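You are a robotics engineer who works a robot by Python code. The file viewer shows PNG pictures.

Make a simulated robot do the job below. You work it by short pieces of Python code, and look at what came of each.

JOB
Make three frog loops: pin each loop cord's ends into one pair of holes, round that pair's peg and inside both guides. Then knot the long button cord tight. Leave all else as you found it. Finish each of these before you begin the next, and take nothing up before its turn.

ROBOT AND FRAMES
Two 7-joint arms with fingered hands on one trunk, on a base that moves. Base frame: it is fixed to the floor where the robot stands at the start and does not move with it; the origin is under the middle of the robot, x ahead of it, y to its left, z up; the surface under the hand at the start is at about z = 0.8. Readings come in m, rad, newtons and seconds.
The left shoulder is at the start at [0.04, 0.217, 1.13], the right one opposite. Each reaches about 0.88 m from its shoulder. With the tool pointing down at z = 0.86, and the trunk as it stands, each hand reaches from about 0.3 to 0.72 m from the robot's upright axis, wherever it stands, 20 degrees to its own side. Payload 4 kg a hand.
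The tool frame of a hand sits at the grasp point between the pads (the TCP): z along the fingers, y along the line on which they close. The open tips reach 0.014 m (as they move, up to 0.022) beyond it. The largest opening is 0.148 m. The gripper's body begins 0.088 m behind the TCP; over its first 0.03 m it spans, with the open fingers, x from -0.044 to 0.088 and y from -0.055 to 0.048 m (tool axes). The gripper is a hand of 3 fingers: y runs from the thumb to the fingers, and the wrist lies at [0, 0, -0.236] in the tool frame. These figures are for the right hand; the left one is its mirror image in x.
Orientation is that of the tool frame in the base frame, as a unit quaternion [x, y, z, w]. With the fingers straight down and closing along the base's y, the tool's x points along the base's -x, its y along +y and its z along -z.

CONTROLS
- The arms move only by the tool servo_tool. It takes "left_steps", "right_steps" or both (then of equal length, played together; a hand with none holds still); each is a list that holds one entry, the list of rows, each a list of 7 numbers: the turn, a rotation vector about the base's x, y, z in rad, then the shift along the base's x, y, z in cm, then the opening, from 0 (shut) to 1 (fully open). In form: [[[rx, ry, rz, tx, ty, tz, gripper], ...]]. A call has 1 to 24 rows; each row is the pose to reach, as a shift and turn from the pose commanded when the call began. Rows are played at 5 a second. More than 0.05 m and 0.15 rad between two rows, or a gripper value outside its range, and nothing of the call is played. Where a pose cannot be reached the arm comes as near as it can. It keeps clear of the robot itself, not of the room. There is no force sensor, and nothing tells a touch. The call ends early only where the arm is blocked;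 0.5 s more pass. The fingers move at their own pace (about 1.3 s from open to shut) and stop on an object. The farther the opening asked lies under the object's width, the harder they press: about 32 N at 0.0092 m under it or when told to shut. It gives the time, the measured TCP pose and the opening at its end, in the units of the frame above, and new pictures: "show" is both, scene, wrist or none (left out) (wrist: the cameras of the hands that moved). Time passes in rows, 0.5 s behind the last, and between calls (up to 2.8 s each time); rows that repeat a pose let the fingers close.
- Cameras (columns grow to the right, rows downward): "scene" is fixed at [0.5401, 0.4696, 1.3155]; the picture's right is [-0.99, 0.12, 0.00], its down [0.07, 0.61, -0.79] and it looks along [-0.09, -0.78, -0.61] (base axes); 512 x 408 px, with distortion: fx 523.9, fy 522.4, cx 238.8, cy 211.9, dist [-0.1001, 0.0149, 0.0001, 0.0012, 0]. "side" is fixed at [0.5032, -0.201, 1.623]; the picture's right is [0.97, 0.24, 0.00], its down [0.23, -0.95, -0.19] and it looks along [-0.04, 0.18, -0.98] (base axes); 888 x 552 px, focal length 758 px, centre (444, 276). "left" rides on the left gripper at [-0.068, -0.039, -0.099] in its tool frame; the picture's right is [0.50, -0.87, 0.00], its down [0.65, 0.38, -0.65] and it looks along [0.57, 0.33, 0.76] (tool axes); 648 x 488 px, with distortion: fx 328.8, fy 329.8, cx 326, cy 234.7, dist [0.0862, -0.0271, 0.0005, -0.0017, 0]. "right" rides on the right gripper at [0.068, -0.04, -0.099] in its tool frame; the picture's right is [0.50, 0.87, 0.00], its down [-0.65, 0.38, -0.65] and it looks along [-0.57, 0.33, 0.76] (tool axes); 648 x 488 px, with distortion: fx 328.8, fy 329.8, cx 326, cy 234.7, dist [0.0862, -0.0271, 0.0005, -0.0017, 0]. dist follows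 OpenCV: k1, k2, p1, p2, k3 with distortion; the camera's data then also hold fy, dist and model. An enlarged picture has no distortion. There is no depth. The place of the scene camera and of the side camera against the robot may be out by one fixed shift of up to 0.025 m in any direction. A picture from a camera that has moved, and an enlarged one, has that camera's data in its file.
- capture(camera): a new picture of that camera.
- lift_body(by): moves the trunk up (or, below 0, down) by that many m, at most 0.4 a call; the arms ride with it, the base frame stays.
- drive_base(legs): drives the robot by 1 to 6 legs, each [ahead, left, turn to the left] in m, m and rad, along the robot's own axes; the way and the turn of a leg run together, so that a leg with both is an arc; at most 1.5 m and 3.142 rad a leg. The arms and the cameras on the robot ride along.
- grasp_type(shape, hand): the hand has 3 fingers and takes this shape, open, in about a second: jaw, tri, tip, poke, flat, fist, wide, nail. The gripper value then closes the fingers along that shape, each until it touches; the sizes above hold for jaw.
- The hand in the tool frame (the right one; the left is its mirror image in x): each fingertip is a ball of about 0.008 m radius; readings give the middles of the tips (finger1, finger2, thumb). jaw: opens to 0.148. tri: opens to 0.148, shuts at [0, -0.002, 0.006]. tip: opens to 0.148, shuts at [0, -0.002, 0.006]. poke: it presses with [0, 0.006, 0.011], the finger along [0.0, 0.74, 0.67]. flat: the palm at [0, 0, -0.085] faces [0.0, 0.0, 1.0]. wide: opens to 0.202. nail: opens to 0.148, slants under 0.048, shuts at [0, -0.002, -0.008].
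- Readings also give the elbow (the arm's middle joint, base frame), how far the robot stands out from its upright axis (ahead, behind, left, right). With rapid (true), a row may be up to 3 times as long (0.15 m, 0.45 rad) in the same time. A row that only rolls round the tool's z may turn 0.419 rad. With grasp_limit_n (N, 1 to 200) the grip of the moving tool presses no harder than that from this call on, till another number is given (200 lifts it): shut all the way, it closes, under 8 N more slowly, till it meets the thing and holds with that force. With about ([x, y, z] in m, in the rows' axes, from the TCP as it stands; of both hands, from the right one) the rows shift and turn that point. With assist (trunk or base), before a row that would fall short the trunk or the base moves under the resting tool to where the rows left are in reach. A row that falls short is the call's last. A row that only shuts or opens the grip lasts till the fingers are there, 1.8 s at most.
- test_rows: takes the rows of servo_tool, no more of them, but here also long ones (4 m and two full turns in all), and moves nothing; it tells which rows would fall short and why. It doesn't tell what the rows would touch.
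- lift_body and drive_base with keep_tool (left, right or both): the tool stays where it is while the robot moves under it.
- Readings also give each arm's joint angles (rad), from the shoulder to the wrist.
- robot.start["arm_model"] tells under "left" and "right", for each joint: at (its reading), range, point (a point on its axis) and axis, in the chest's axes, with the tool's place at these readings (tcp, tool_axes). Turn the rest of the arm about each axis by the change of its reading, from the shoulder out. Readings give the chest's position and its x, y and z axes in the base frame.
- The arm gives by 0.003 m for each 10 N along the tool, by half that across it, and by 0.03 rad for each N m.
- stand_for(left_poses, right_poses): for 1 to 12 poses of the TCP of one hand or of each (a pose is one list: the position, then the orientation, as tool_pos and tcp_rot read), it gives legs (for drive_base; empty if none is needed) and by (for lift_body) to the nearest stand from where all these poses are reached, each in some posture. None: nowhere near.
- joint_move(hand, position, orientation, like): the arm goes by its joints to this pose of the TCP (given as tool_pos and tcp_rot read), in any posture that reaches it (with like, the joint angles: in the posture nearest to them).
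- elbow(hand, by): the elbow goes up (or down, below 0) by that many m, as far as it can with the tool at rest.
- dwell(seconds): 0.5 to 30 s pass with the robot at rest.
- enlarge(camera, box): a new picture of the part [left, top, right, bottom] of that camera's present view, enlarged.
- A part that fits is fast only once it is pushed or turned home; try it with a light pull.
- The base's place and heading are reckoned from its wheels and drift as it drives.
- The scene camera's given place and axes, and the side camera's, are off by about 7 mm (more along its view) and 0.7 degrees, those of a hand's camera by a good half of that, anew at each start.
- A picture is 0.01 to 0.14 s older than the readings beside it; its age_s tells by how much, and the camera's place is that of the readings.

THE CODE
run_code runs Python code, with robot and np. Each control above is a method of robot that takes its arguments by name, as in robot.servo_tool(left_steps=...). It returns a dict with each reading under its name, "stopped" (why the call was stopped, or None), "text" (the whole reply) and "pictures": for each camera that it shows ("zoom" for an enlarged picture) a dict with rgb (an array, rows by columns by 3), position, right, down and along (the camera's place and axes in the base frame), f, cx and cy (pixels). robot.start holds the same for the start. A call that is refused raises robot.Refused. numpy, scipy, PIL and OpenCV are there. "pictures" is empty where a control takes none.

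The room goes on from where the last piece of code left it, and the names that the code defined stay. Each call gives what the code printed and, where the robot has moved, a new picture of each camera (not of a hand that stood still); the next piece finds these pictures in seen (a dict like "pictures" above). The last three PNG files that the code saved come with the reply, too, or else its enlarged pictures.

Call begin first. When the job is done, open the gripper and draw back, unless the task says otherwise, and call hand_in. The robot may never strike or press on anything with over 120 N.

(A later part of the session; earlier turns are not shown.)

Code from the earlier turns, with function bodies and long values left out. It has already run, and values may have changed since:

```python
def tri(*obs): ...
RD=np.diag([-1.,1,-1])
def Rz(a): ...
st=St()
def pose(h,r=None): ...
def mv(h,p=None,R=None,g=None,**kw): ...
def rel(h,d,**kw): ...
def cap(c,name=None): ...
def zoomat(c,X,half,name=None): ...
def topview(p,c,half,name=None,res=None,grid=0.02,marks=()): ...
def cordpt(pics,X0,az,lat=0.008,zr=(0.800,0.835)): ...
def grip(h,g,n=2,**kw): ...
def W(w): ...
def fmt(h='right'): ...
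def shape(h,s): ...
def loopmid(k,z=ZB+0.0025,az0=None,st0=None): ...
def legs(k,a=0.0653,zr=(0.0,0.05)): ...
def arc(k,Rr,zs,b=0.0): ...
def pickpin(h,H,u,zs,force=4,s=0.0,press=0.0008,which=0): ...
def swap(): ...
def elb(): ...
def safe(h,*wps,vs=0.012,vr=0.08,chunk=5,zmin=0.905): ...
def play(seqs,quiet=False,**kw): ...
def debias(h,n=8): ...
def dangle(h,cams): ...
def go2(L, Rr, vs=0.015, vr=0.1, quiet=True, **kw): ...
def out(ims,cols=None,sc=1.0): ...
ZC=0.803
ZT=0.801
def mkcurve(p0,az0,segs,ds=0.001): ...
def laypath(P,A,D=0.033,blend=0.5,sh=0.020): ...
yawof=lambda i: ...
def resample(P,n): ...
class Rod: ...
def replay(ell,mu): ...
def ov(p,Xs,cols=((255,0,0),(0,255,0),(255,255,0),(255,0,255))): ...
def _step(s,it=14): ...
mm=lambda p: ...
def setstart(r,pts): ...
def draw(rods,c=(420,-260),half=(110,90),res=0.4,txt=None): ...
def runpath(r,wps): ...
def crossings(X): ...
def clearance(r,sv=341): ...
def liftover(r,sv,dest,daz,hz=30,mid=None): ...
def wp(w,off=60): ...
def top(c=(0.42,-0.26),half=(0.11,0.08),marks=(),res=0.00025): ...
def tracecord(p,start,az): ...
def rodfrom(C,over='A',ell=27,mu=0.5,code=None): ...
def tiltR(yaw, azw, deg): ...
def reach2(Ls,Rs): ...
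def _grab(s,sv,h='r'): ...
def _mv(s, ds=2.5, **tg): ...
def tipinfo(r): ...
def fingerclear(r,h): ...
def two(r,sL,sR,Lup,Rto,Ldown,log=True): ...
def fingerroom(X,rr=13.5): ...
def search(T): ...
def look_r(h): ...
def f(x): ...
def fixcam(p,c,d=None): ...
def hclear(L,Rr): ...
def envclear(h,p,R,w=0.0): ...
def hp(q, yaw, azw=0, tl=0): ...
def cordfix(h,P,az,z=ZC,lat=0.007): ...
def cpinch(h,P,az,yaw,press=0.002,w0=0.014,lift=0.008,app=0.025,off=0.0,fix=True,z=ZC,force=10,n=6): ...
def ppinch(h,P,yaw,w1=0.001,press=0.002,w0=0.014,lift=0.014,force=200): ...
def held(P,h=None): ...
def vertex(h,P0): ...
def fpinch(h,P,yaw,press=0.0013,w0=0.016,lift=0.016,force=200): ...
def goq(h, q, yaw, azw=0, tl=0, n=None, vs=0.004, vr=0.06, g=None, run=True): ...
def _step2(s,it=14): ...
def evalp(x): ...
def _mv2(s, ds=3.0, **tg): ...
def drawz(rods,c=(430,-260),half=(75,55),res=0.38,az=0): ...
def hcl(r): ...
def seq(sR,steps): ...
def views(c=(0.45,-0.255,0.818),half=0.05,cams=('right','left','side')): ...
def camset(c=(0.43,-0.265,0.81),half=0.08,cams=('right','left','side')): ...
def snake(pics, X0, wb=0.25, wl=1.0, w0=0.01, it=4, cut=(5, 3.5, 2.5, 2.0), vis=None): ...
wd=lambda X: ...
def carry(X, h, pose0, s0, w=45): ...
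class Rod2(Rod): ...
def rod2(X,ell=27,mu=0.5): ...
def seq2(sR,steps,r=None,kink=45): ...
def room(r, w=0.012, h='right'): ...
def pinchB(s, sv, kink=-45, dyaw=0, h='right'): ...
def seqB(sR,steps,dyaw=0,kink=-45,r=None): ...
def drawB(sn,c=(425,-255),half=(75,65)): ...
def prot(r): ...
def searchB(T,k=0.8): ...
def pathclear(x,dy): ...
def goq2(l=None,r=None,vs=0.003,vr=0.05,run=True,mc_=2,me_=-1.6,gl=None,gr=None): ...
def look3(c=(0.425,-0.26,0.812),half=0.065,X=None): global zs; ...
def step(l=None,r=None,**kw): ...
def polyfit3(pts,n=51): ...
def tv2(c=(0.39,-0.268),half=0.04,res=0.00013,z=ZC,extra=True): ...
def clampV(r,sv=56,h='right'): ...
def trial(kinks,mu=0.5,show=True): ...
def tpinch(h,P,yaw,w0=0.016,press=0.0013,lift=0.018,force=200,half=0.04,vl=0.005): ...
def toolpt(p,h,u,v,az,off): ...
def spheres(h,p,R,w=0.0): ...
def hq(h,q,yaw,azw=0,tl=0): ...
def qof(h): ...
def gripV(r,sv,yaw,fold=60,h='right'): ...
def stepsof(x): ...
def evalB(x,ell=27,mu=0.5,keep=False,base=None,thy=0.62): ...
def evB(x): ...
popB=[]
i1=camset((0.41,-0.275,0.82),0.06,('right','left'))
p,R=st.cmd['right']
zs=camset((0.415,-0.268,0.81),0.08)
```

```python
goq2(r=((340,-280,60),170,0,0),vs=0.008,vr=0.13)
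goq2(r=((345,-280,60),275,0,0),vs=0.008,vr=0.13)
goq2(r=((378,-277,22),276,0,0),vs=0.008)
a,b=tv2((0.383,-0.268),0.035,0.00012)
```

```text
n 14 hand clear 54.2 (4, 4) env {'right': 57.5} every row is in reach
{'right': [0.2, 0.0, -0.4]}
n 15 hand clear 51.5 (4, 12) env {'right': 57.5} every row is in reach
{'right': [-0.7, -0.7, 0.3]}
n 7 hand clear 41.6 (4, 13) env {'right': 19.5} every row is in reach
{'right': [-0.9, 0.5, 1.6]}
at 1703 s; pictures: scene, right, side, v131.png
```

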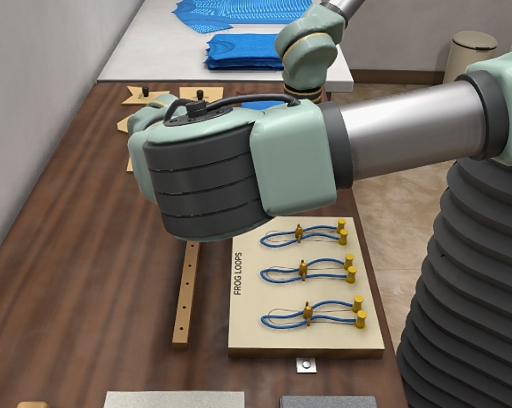

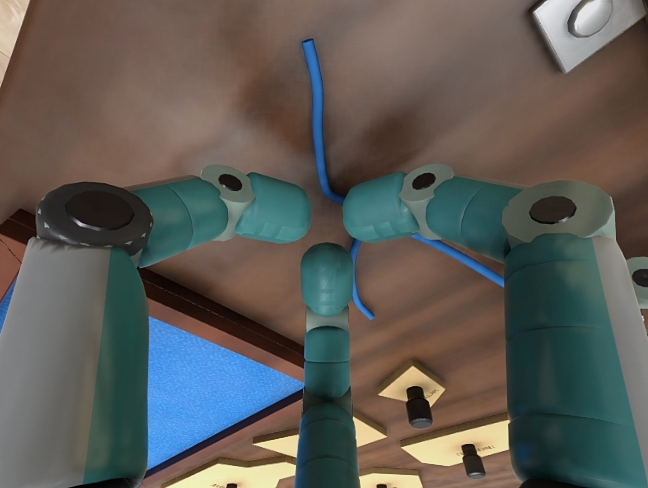

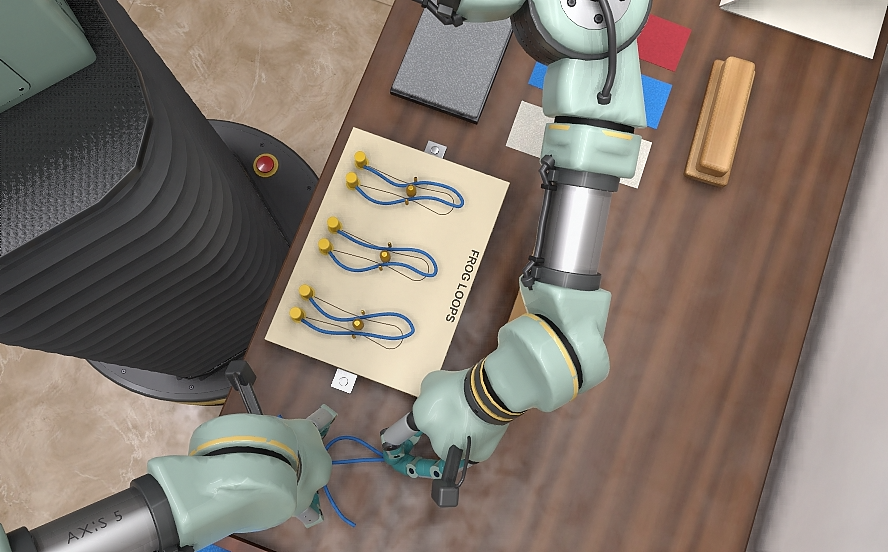

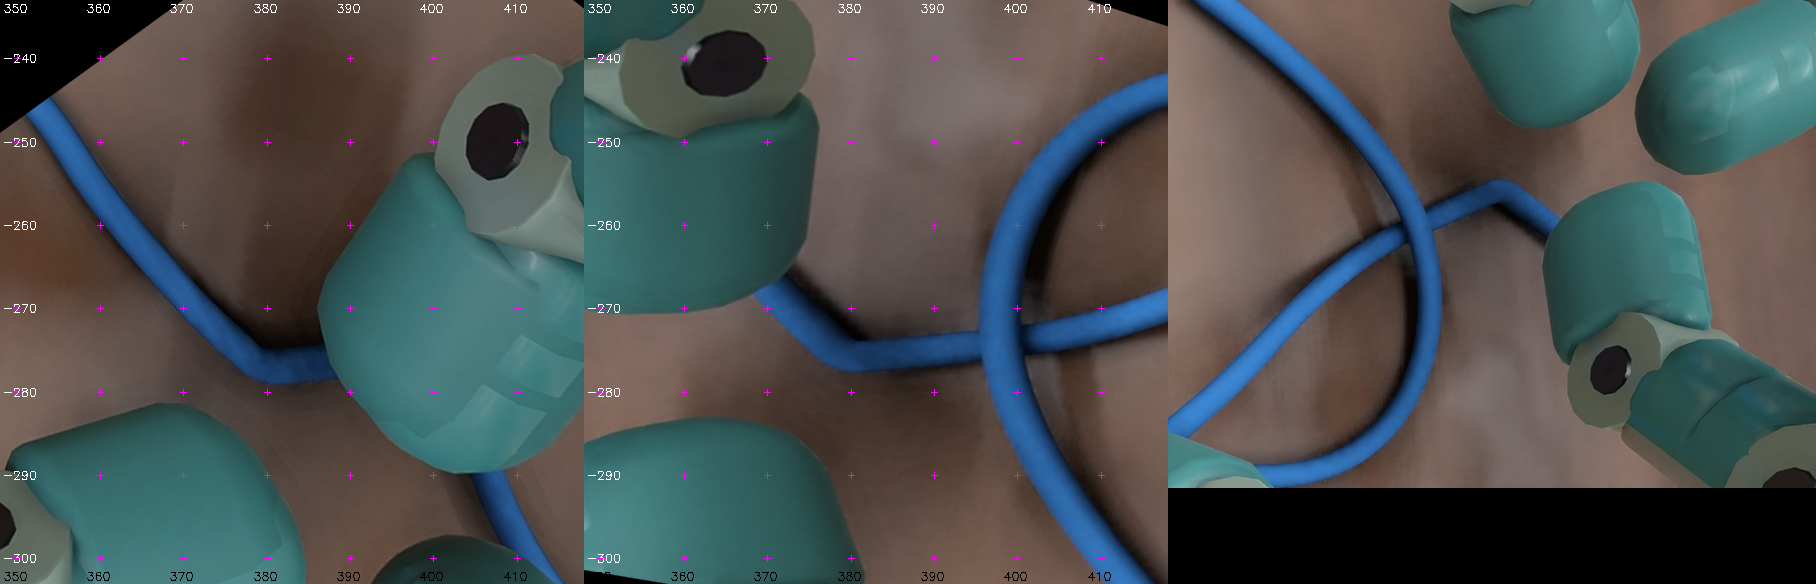

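```python
def npinch(h,P,yaw,w0=0.014,zc=-0.0015,lift=0.016,force=5,half=0.04,chk=2):
    o='left' if h=='right' else 'right'; X=[P[0],P[1],ZT+0.004]
    c_=hclear(*[(np.array([P[0],P[1],ZT+zc]),Rz(yaw)@RD,w0) if k==h else (*st.cmd[k],st.g[k]*0.148) for k in ('left','right')]); print(c_); assert c_[0]>chk
    mv(h,[P[0],P[1],ZT+0.009],Rz(yaw)@RD,g=W(w0),vs=0.006,quiet=True,grasp_limit_n=force)
    mv(h,[P[0],P[1],ZT+zc],vs=0.003,quiet=True); print(pose(h)[0].round(4),fmt(h)); ims=[zoomat(h,X,0.03)['rgb']]
    grip(h,0,n=5,grasp_limit_n=force); print(pose(h)[0].round(4),fmt(h))
    if lift: rel(h,[0,0,lift-zc],vs=0.006,quiet=True); print(pose(h)[0].round(4),fmt(h)); X[2]+=lift/2
    return ims+[zoomat(h,X,0.05)['rgb'],zoomat(o,X,half)['rgb']]
out(npinch('right',[0.3795,-0.2768],277),cols=3)
```

```text
(np.float64(41.4), 4, 24)
[ 0.3781 -0.2766  0.7988] r [15.2 15.5 15.6] z [-7.9 -7.4 -8.4] w 14.0
[ 0.3785 -0.2764  0.801 ] r [9.2 6.9 5.9] z [-6.5 -6.8 -6.2] w 0.0
[ 0.3785 -0.2771  0.8163] r [8.5 7.9 5.9] z [-6.2 -7.3 -6.2] w 0.0
at 1711 s; pictures: scene, right, side, v132.png
```

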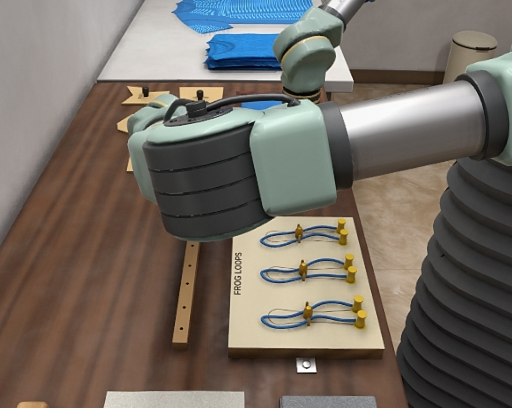

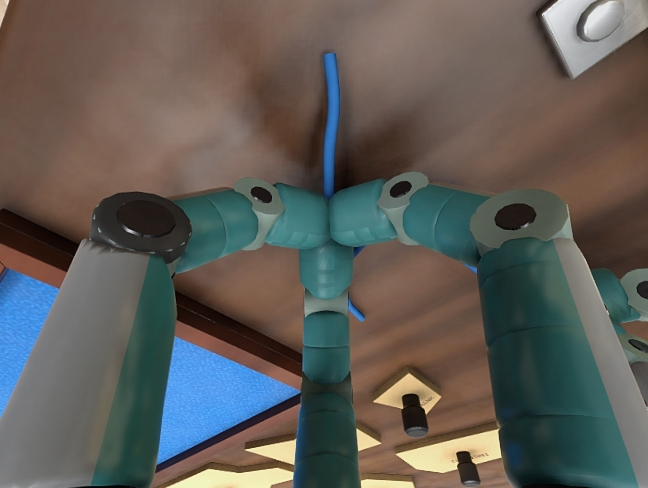

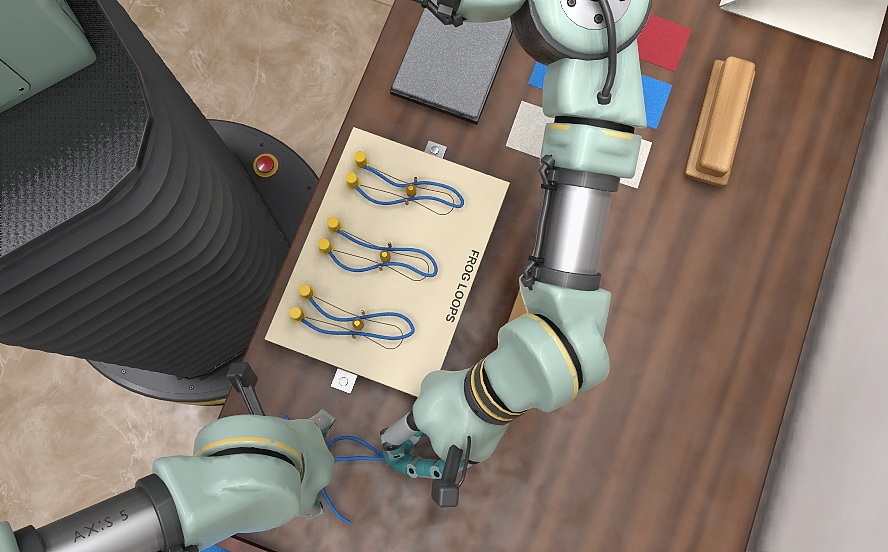

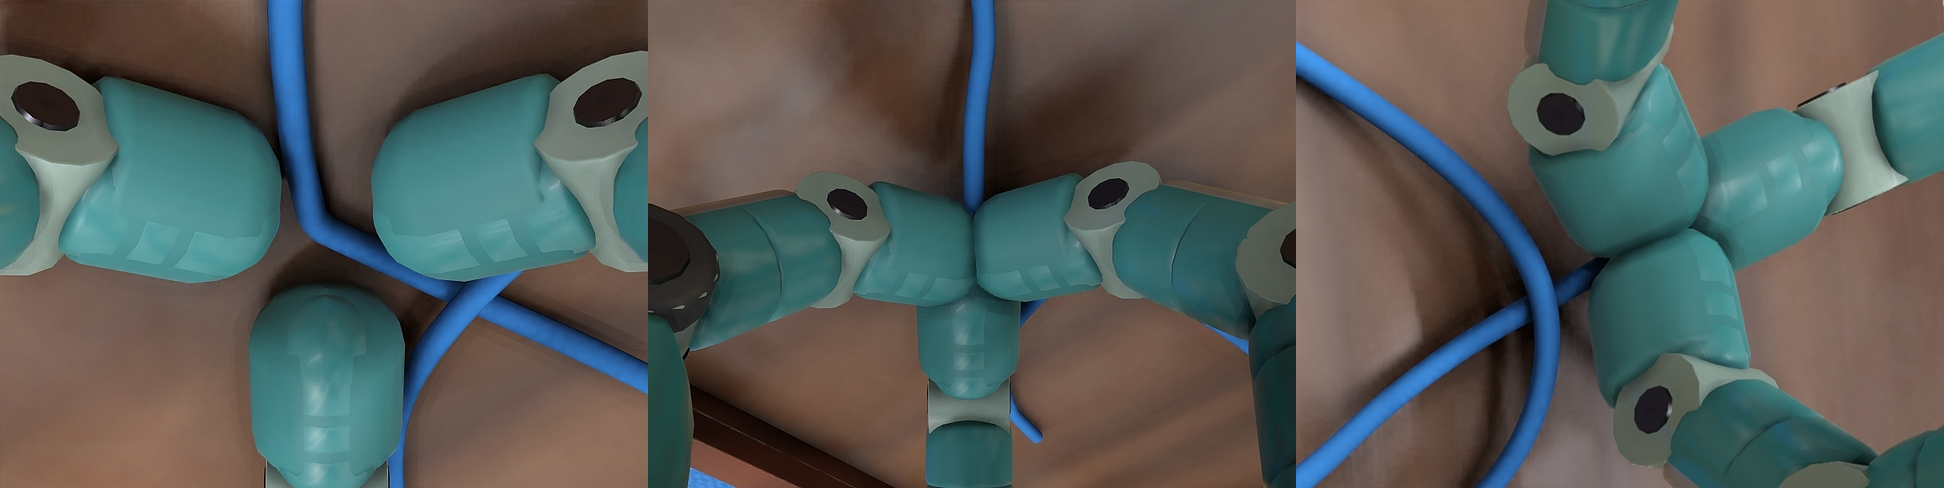

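```python
G=[[343.5,-237,2],[355,-248,2],[361,-257,2],[379.5,-277,2],[401,-275,2],[420,-271,3],[440,-265,10],[455,-261,17],[468,-257,22],[481,-255,23],[481,-255,12],[470,-255,6],[455,-251,3],[440,-246,2],[428,-243.5,2],[415,-246,2.5],[405,-254,4],[401,-266,6],[401.5,-278,6.5],[406,-292,4],[414,-304,2],[426,-316,2],[438,-326,2],[451,-331,2]]
Xg=np.array(G,float); sg=np.r_[0,np.cumsum(np.linalg.norm(np.diff(Xg,axis=0),axis=1))]; print(sg.round())
sg2=np.interp(sg,[0,sg[3],sg[9],sg[-1]],[0,56,161,350]); Xn=np.stack([np.interp(np.arange(51)*7,sg2,Xg[:,k]) for k in range(3)],1)
r4=rod2(Xn); r4.X=Xn.copy(); r4.mus=0.9; r4.thy=0.45; r4.th0[7]=0.9; r4.th0[22]=1.3; r4.th0[24]=0.4; r4.th0[47]=0.3
r4.attach('left',st.cmd['left'],[154,161,168,175],[80,800,80,20]); r4.settle(15); print(gripV(r4,56,277)); r4.go(3,r=(qof('right'),277,0,0))
r3=r4
def evB(x):
    a=evalB(x,26,0.7,thy=0.38)
    if popB and a[0]<popB[0][0]-8: return a[0],(a[1],)
    b=evalB(x,32,0.4,thy=0.55); return min(a[0],b[0])*0.7+max(a[0],b[0])*0.3,(a[1],b[1])
popB=[]
for x in ([394,-264,26,231, 482,-243,42,-62, 410,-260,34,170, 410,-264,138, 424,-266,130, 474,-246,44,-52, 468,-230,-15, 16,8],[392,-264,26,231, 484,-250,46,-62, 404,-256,36,175, 408,-260,140, 422,-266,120, 474,-252,48,-52, 468,-232,-15, 14,9]):
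    x=np.array(x,float); popB.append((*evB(x),x)); print(popB[-1][:2])
searchB(250,0.8)
res_=evalB(popB[0][2],keep=True,thy=0.45); out(drawB([r3.X]+res_[2],(435,-275),(75,70)),cols=4)
```

```text
[  0.  16.  27.  54.  76.  95. 117. 134. 149. 162. 173. 185. 201. 217.
 229. 242. 255. 268. 280. 295. 310. 327. 342. 356.]
(array([ 382.0969, -277.4998,    3.    ]), np.float64(280.2775797780413))
(np.float64(-4.1000000000000005), ((False, 0, 0.3, 0, 2.9, 3.0), (True, 18, 11.5, 20, 2.9, 3.0)))
(np.float64(-14.76), ((False, 0, 1.7, 0, -0.8, 4.6),))
44
17.4 ((True, 26, 15.7, 26, 6.1, -1.3), (True, 20, 12.1, 22, 6.1, -1.3)) [390, -257, 26, 229, 475, -249, 36, -72, 409, -269, 39, 153, 410, -257, 131, 431, -256, 135, 478, -244, 42, -48, 483, -226, -16, 18, 4]
16.8 ((True, 28, 18.8, 28, 0.1, -2.3), (True, 24, 15.3, 26, 0.1, -2.3)) [393, -261, 24, 227, 479, -250, 41, -67, 409, -265, 39, 141, 410, -258, 145, 436, -262, 132, 479, -243, 43, -45, 479, -225, -7, 16, 4]
15.8 ((True, 22, 10.4, 0, 9.3, 0.0), (True, 20, 11.8, 22, 9.3, 0.0)) [387, -256, 25, 229, 482, -251, 37, -67, 415, -267, 38, 146, 414, -258, 131, 425, -258, 130, 479, -245, 43, -50, 476, -223, -17, 18, 5]
15.2 ((True, 20, 11.6, 20, 7.9, -2.4), (True, 22, 13.2, 22, 7.9, -2.4)) [388, -257, 27, 228, 476, -251, 39, -76, 408, -263, 37, 142, 409, -261, 133, 427, -264, 125, 486, -244, 44, -45, 475, -224, -5, 16, 6]
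right lets go (True, 24, 16.7)
at 1711 s; pictures: v133.png
```

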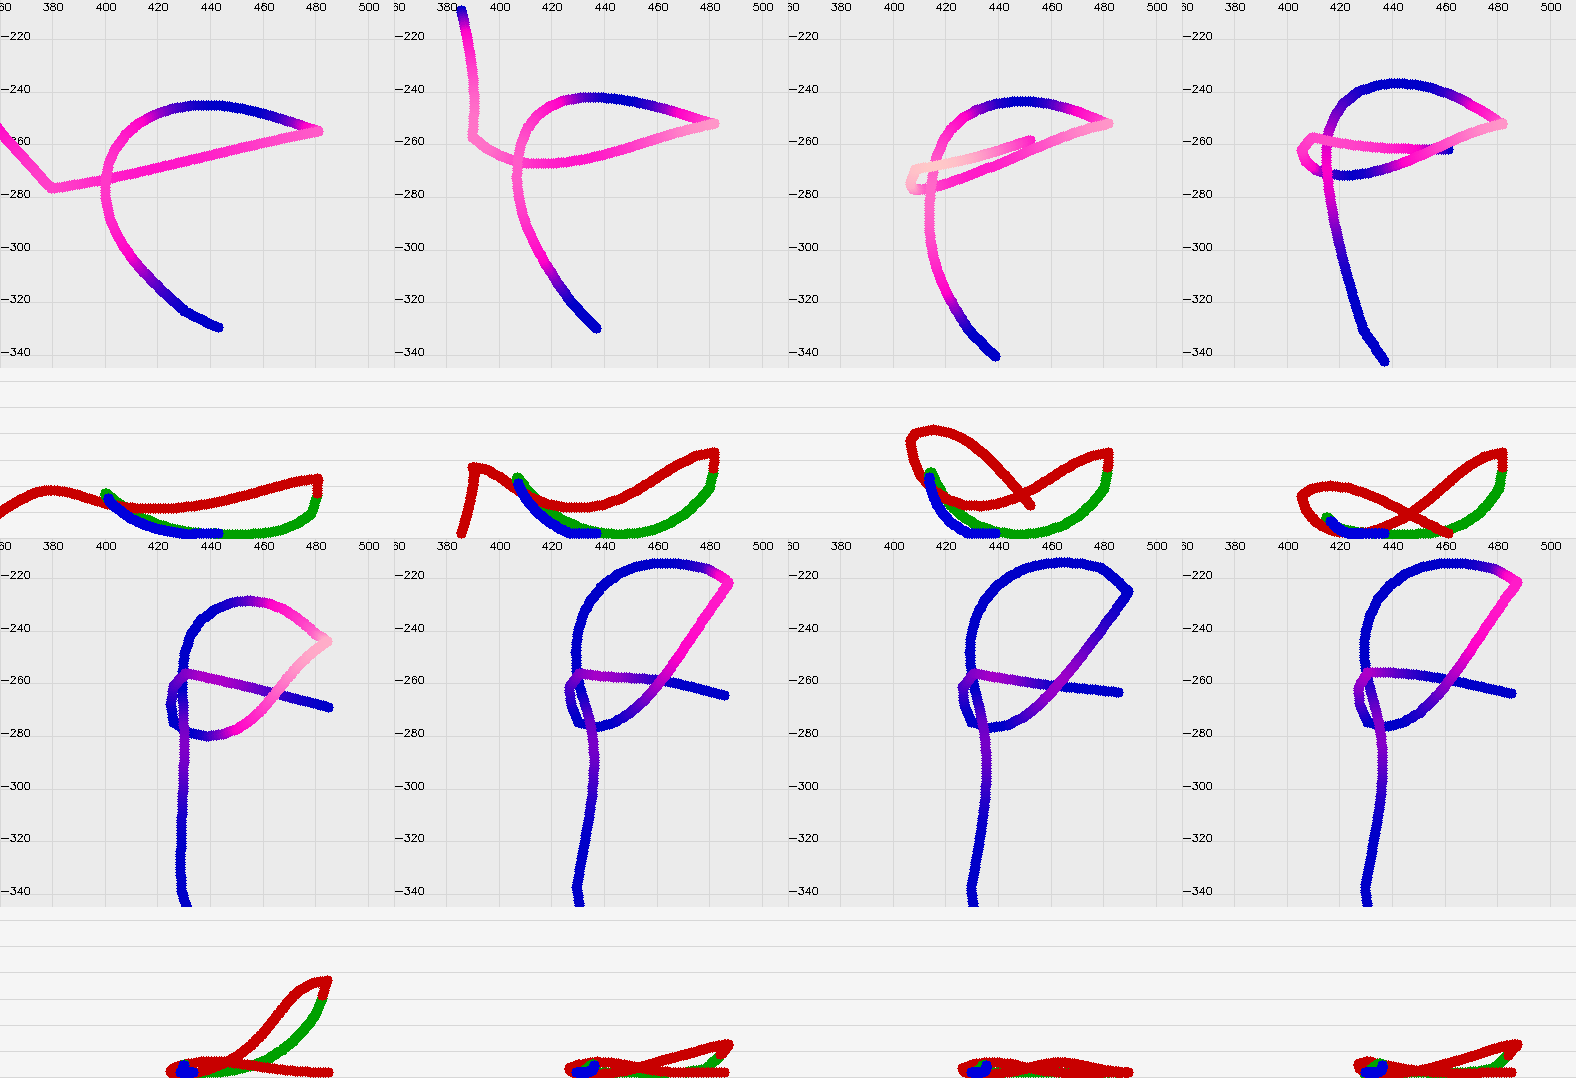

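```python
rm=r4.copy()
step(r=((390,-258,28),229,200,14),l=((476,-248,38),-72,45,44),vs=0.0025,vr=0.05)
look3((0.42,-0.255,0.815),0.07,X=rm.X)
```

```text
n 18 hand clear 19.4 (3, 12) env {'left': 6.1, 'right': 15.5} every row is in reach
{'left': [0.6, -1.3, 0.4], 'right': [1.1, -0.4, 0.2]}
scale 0.893
at 1719 s; pictures: scene, right, left, side, v134.png
```

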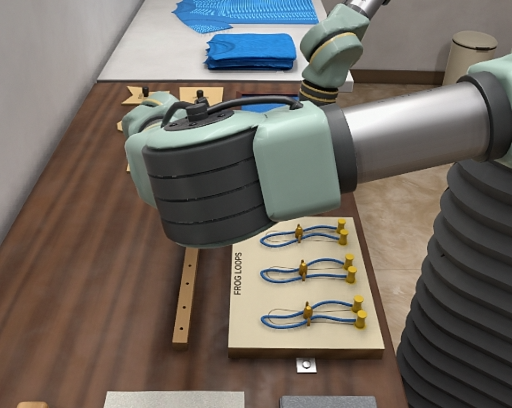

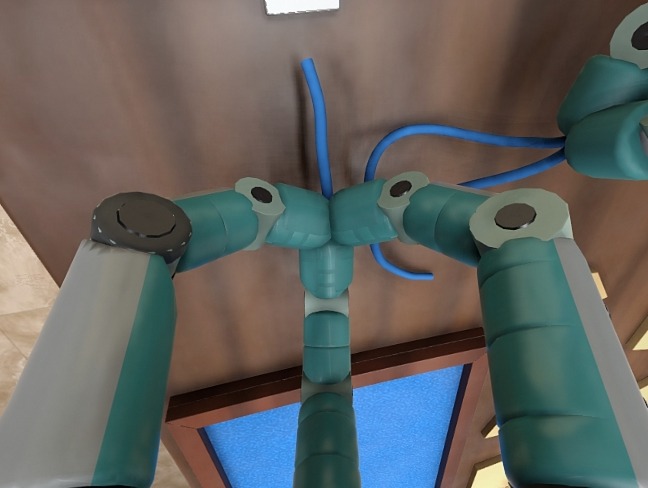

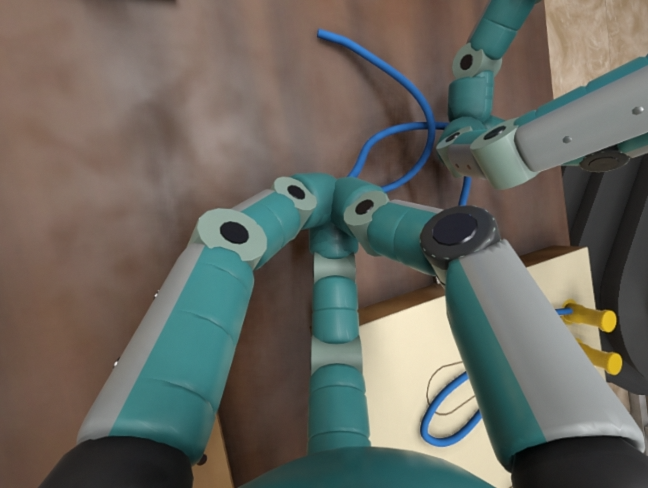

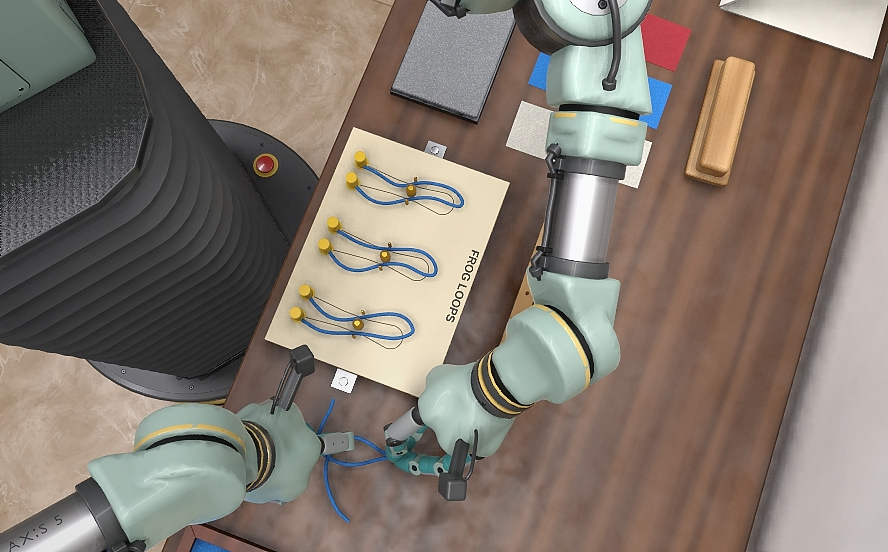

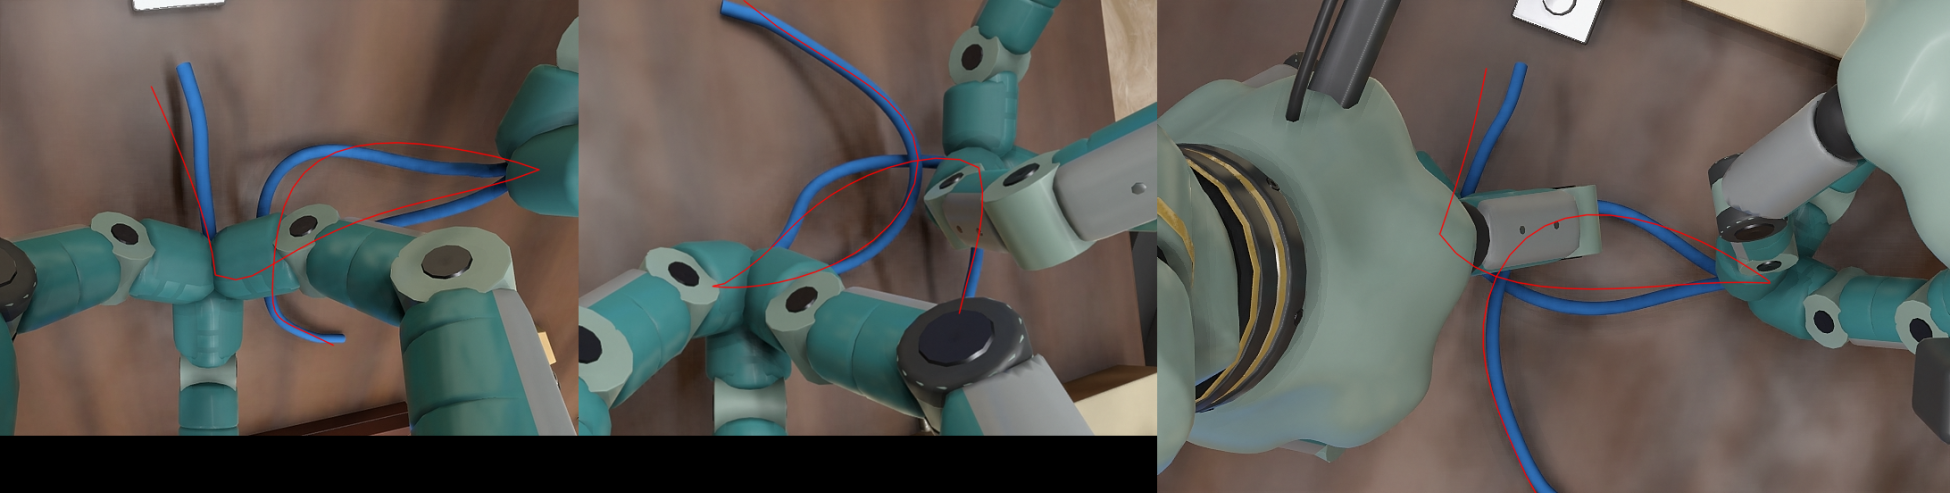

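```python
print(tri((seen['right'],308,60),(fixcam(dict(seen['side']),'side'),333,401)) if False else tri((cap('right'),308,60),(cap('side'),333,401)))
step(r=((401,-262,36),184,197,20),vs=0.0025,vr=0.05)
look3((0.43,-0.255,0.818),0.06,X=rm.X)
```

```text
(array([ 0.3973, -0.209 ,  0.8021]), [0.0008724247492122185, 0.0008724247492122745])
n 16 hand clear 19.1 (3, 12) env {'right': 24.8} every row is in reach
{'right': [-0.1, 0.7, -0.4]}
scale 0.893
at 1727 s; pictures: scene, right, side, v135.png
```

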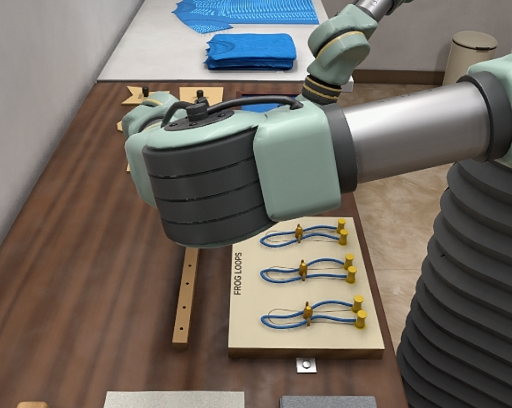

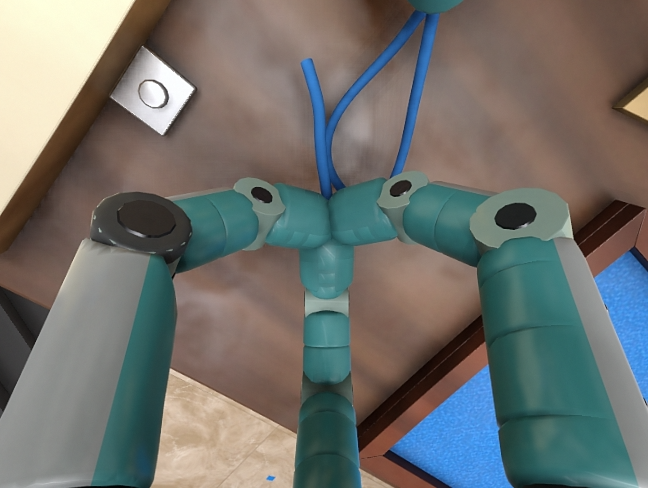

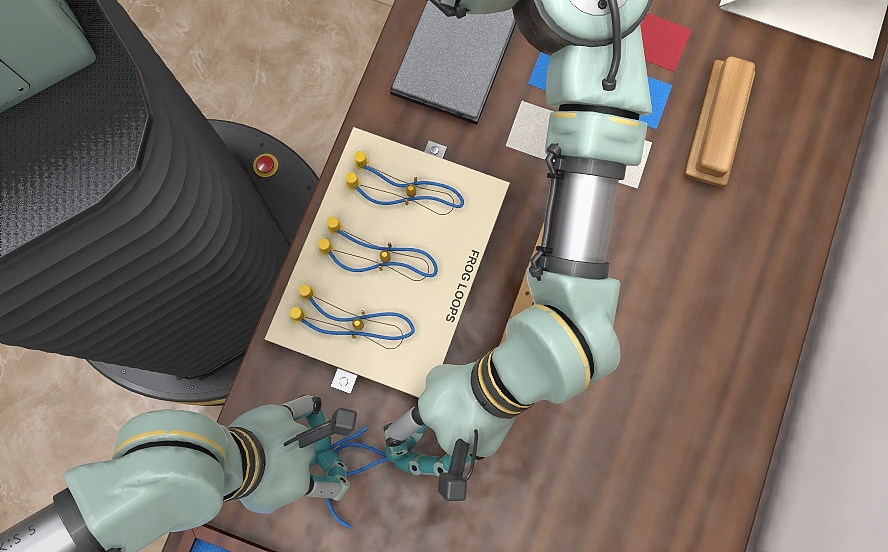

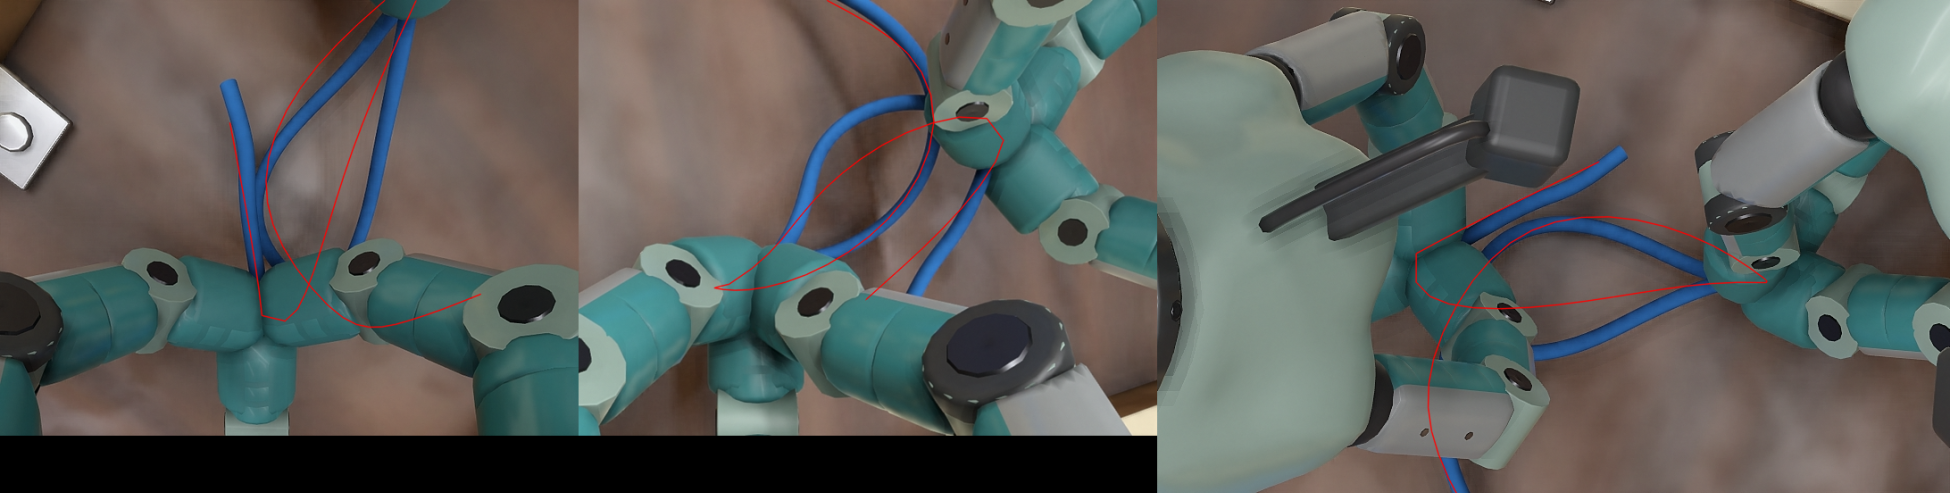

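```python
pr_,ps_,pl_=cap('right'),cap('side'),cap('left')
T,e=tri((pr_,307,61),(ps_,367,429)); print('tip',((T-[0,0,ZT])*1000).round(1),e)
def strandpts(pics,pts,az,zr=(0.801,0.845),lat=0.01):
    o=[]
    for q in pts:
        X,sc=cordpt(pics,np.array(q)/1000,az,lat,zr); o.append([*((X-[0,0,ZT])*1000).round(1).tolist(),float(sc)])
    return o
zs=camset((0.44,-0.258,0.818),0.05)
G=[[443,-233,18],[425,-245,32],[401,-262,37],[402,-272,33],[410,-279,25],[422,-277,17],[435,-270,15],[447,-263,20],[458,-258,26],[470,-254,32],[483,-251,35],[481,-251,24],[468,-254,16],[455,-252,11],[440,-246,8],[425,-246,12],[414,-255,20],[408,-270,28],[406,-288,26],[410,-304,15],[420,-320,5],[432,-330,2],[443,-332,2]]
Xg=resample(np.array(G,float),51); print(np.linalg.norm(np.diff(Xg,axis=0),axis=1).sum())
Xs3=snake(zs,Xg,wb=0.2,w0=0.02,cut=(6,4,3,2.5,2))
print(np.c_[np.arange(51)*7,Xs3].round().astype(int).tolist())
out([ov(p,[wd(Xs3)]) for p in zs],cols=3)
```

```text
tip [ 441.8 -229.2   22.7] [0.00123776894658407, 0.00123776894658402]
354.72521393356254
obs 63 rms 0.53
[[0, 435, -236, 17], [7, 432, -239, 23], [14, 430, -240, 30], [21, 427, -242, 36], [28, 423, -246, 40], [35, 418, -251, 40], [42, 412, -254, 38], [49, 407, -259, 36], [56, 403, -264, 33], [63, 402, -270, 29], [70, 403, -275, 24], [77, 408, -279, 20], [84, 413, -281, 17], [91, 420, -282, 15], [98, 427, -281, 14], [105, 434, -279, 15], [112, 440, -275, 17], [119, 445, -272, 20], [126, 450, -268, 24], [133, 455, -264, 28], [140, 460, -260, 31], [147, 466, -257, 31], [154, 473, -255, 30], [161, 478, -254, 26], [168, 482, -253, 20], [175, 478, -253, 14], [182, 472, -254, 10], [189, 466, -253, 7], [196, 459, -252, 5], [203, 453, -251, 3], [210, 446, -249, 2], [217, 439, -249, 2], [224, 431, -249, 2], [231, 424, -250, 2], [238,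 417, -250, 2], [245, 412, -254, 4], [252, 408, -258, 8], [259, 405, -263, 12], [266, 403, -269, 16], [273, 402, -276, 18], [280, 403, -283, 20], [287, 404, -289, 20], [294, 406, -296, 19], [301, 409, -302, 18], [308, 413, -308, 16], [315, 416, -314, 13], [322, 421, -319, 11], [329, 425, -324, 9], [336, 430, -329, 6], [343, 434, -334, 4], [350, 439, -338, 2]]
scale 0.893
at 1731 s; pictures: v136.png
```

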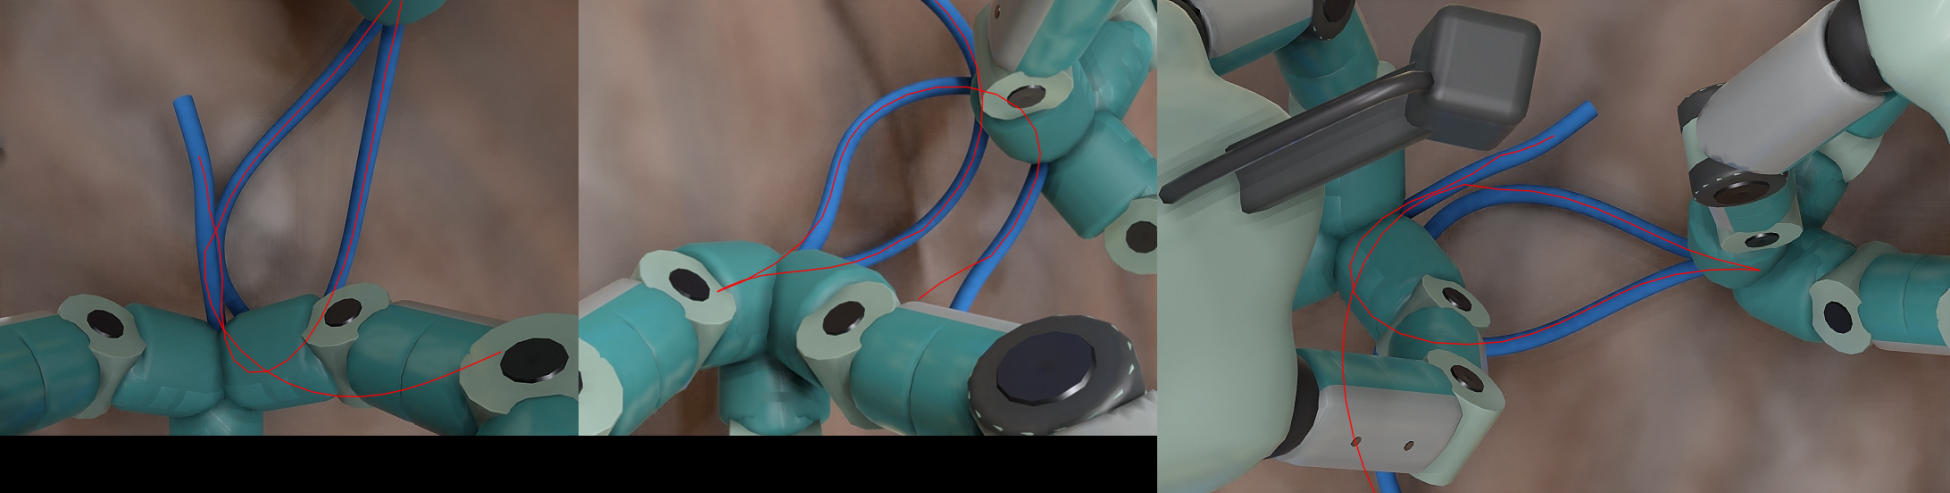

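```python
step(r=((401,-262,31),160,193,20),l=((477,-249,41),-68,45,44),vs=0.002,vr=0.04)
i1=camset((0.44,-0.26,0.815),0.05)
step(r=((402,-260,22),150,190,18),vs=0.002,vr=0.04)
zs=camset((0.44,-0.26,0.815),0.05); out(i1+zs,cols=3)
```

```text
n 11 hand clear 32.2 (5, 28) env {'left': 15.8, 'right': 22.5} every row is in reach
{'left': [0.7, 0.7, -0.4], 'right': [-0.3, 0.7, -0.2]}
n 5 hand clear 25.7 (4, 28) env {'right': 14.7} every row is in reach
{'right': [-1.8, 0.5, 0.3]}
scale 0.893
at 1740 s; pictures: scene, right, left, side, v137.png
```

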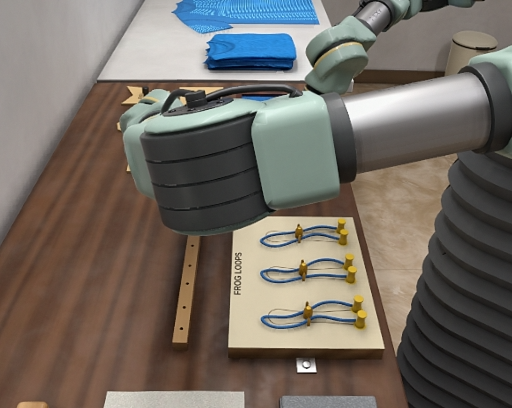

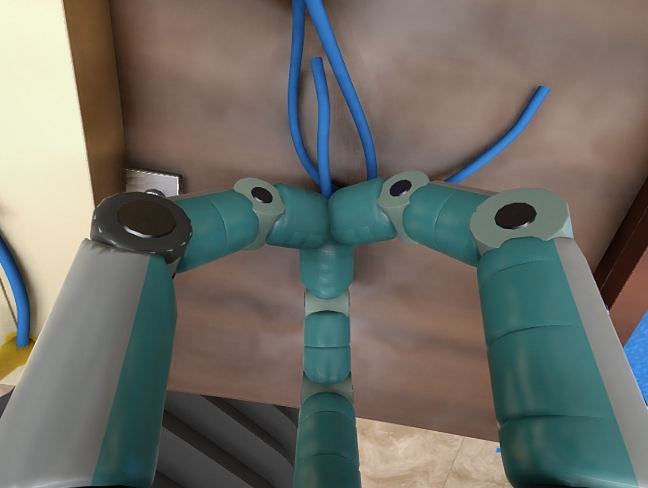

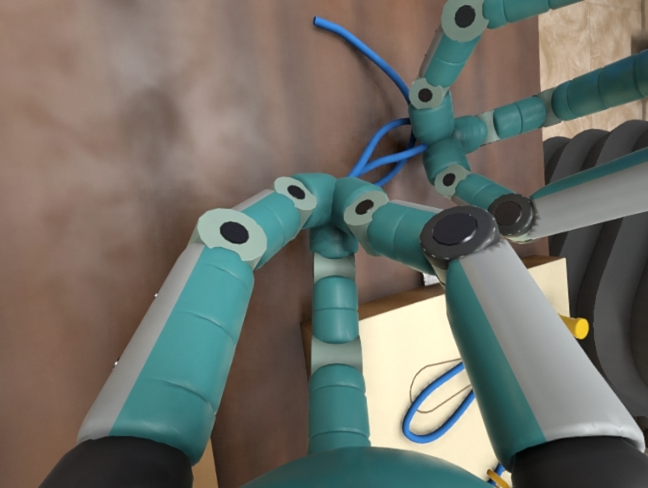

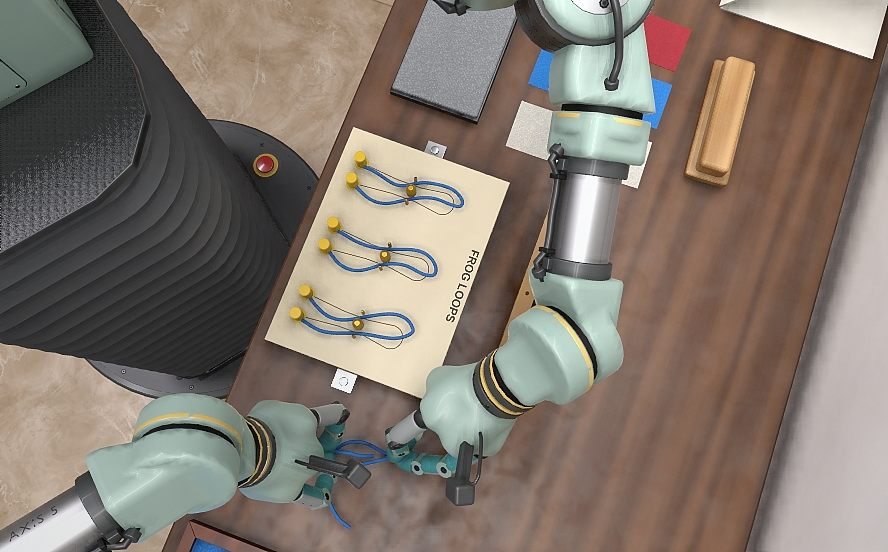

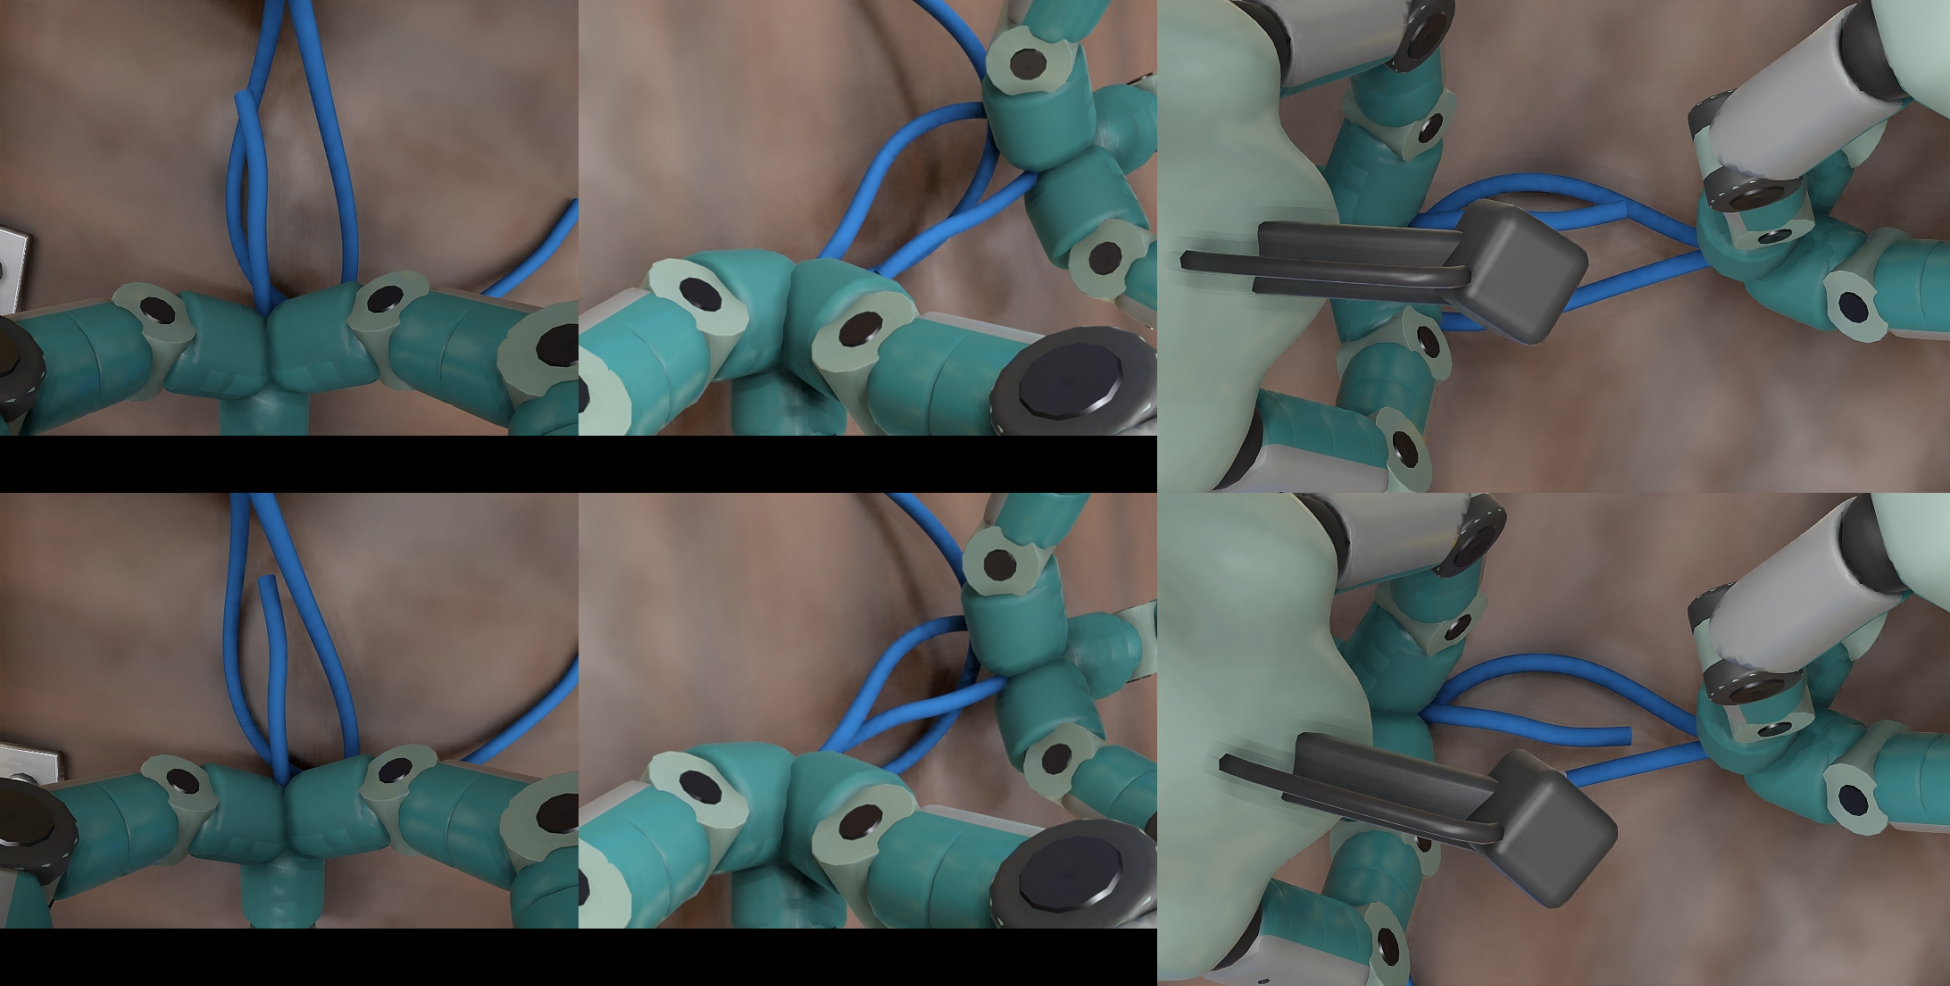

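```python
step(r=((405,-260,13),142,188,16),l=((477,-248,43),-62,45,44),vs=0.002,vr=0.04)
i1=camset((0.44,-0.265,0.812),0.05)
step(r=((418,-261,11),134,186,16),l=((477,-244,43),-54,42,44),vs=0.002,vr=0.04)
zs=camset((0.445,-0.265,0.812),0.05); out(i1+zs,cols=3)
```

```text
n 5 hand clear 19.5 (4, 28) env {'left': 20.3, 'right': 7.0} every row is in reach
{'left': [0.9, -0.3, -0.4], 'right': [0.5, 1.6, 0.3]}
n 7 hand clear 14.7 (2, 4) env {'left': 22.0, 'right': 5.3} every row is in reach
{'left': [0.7, -0.0, 0.7], 'right': [-0.0, 0.6, -1.3]}
scale 0.893
at 1749 s; pictures: scene, right, left, side, v138.png
```

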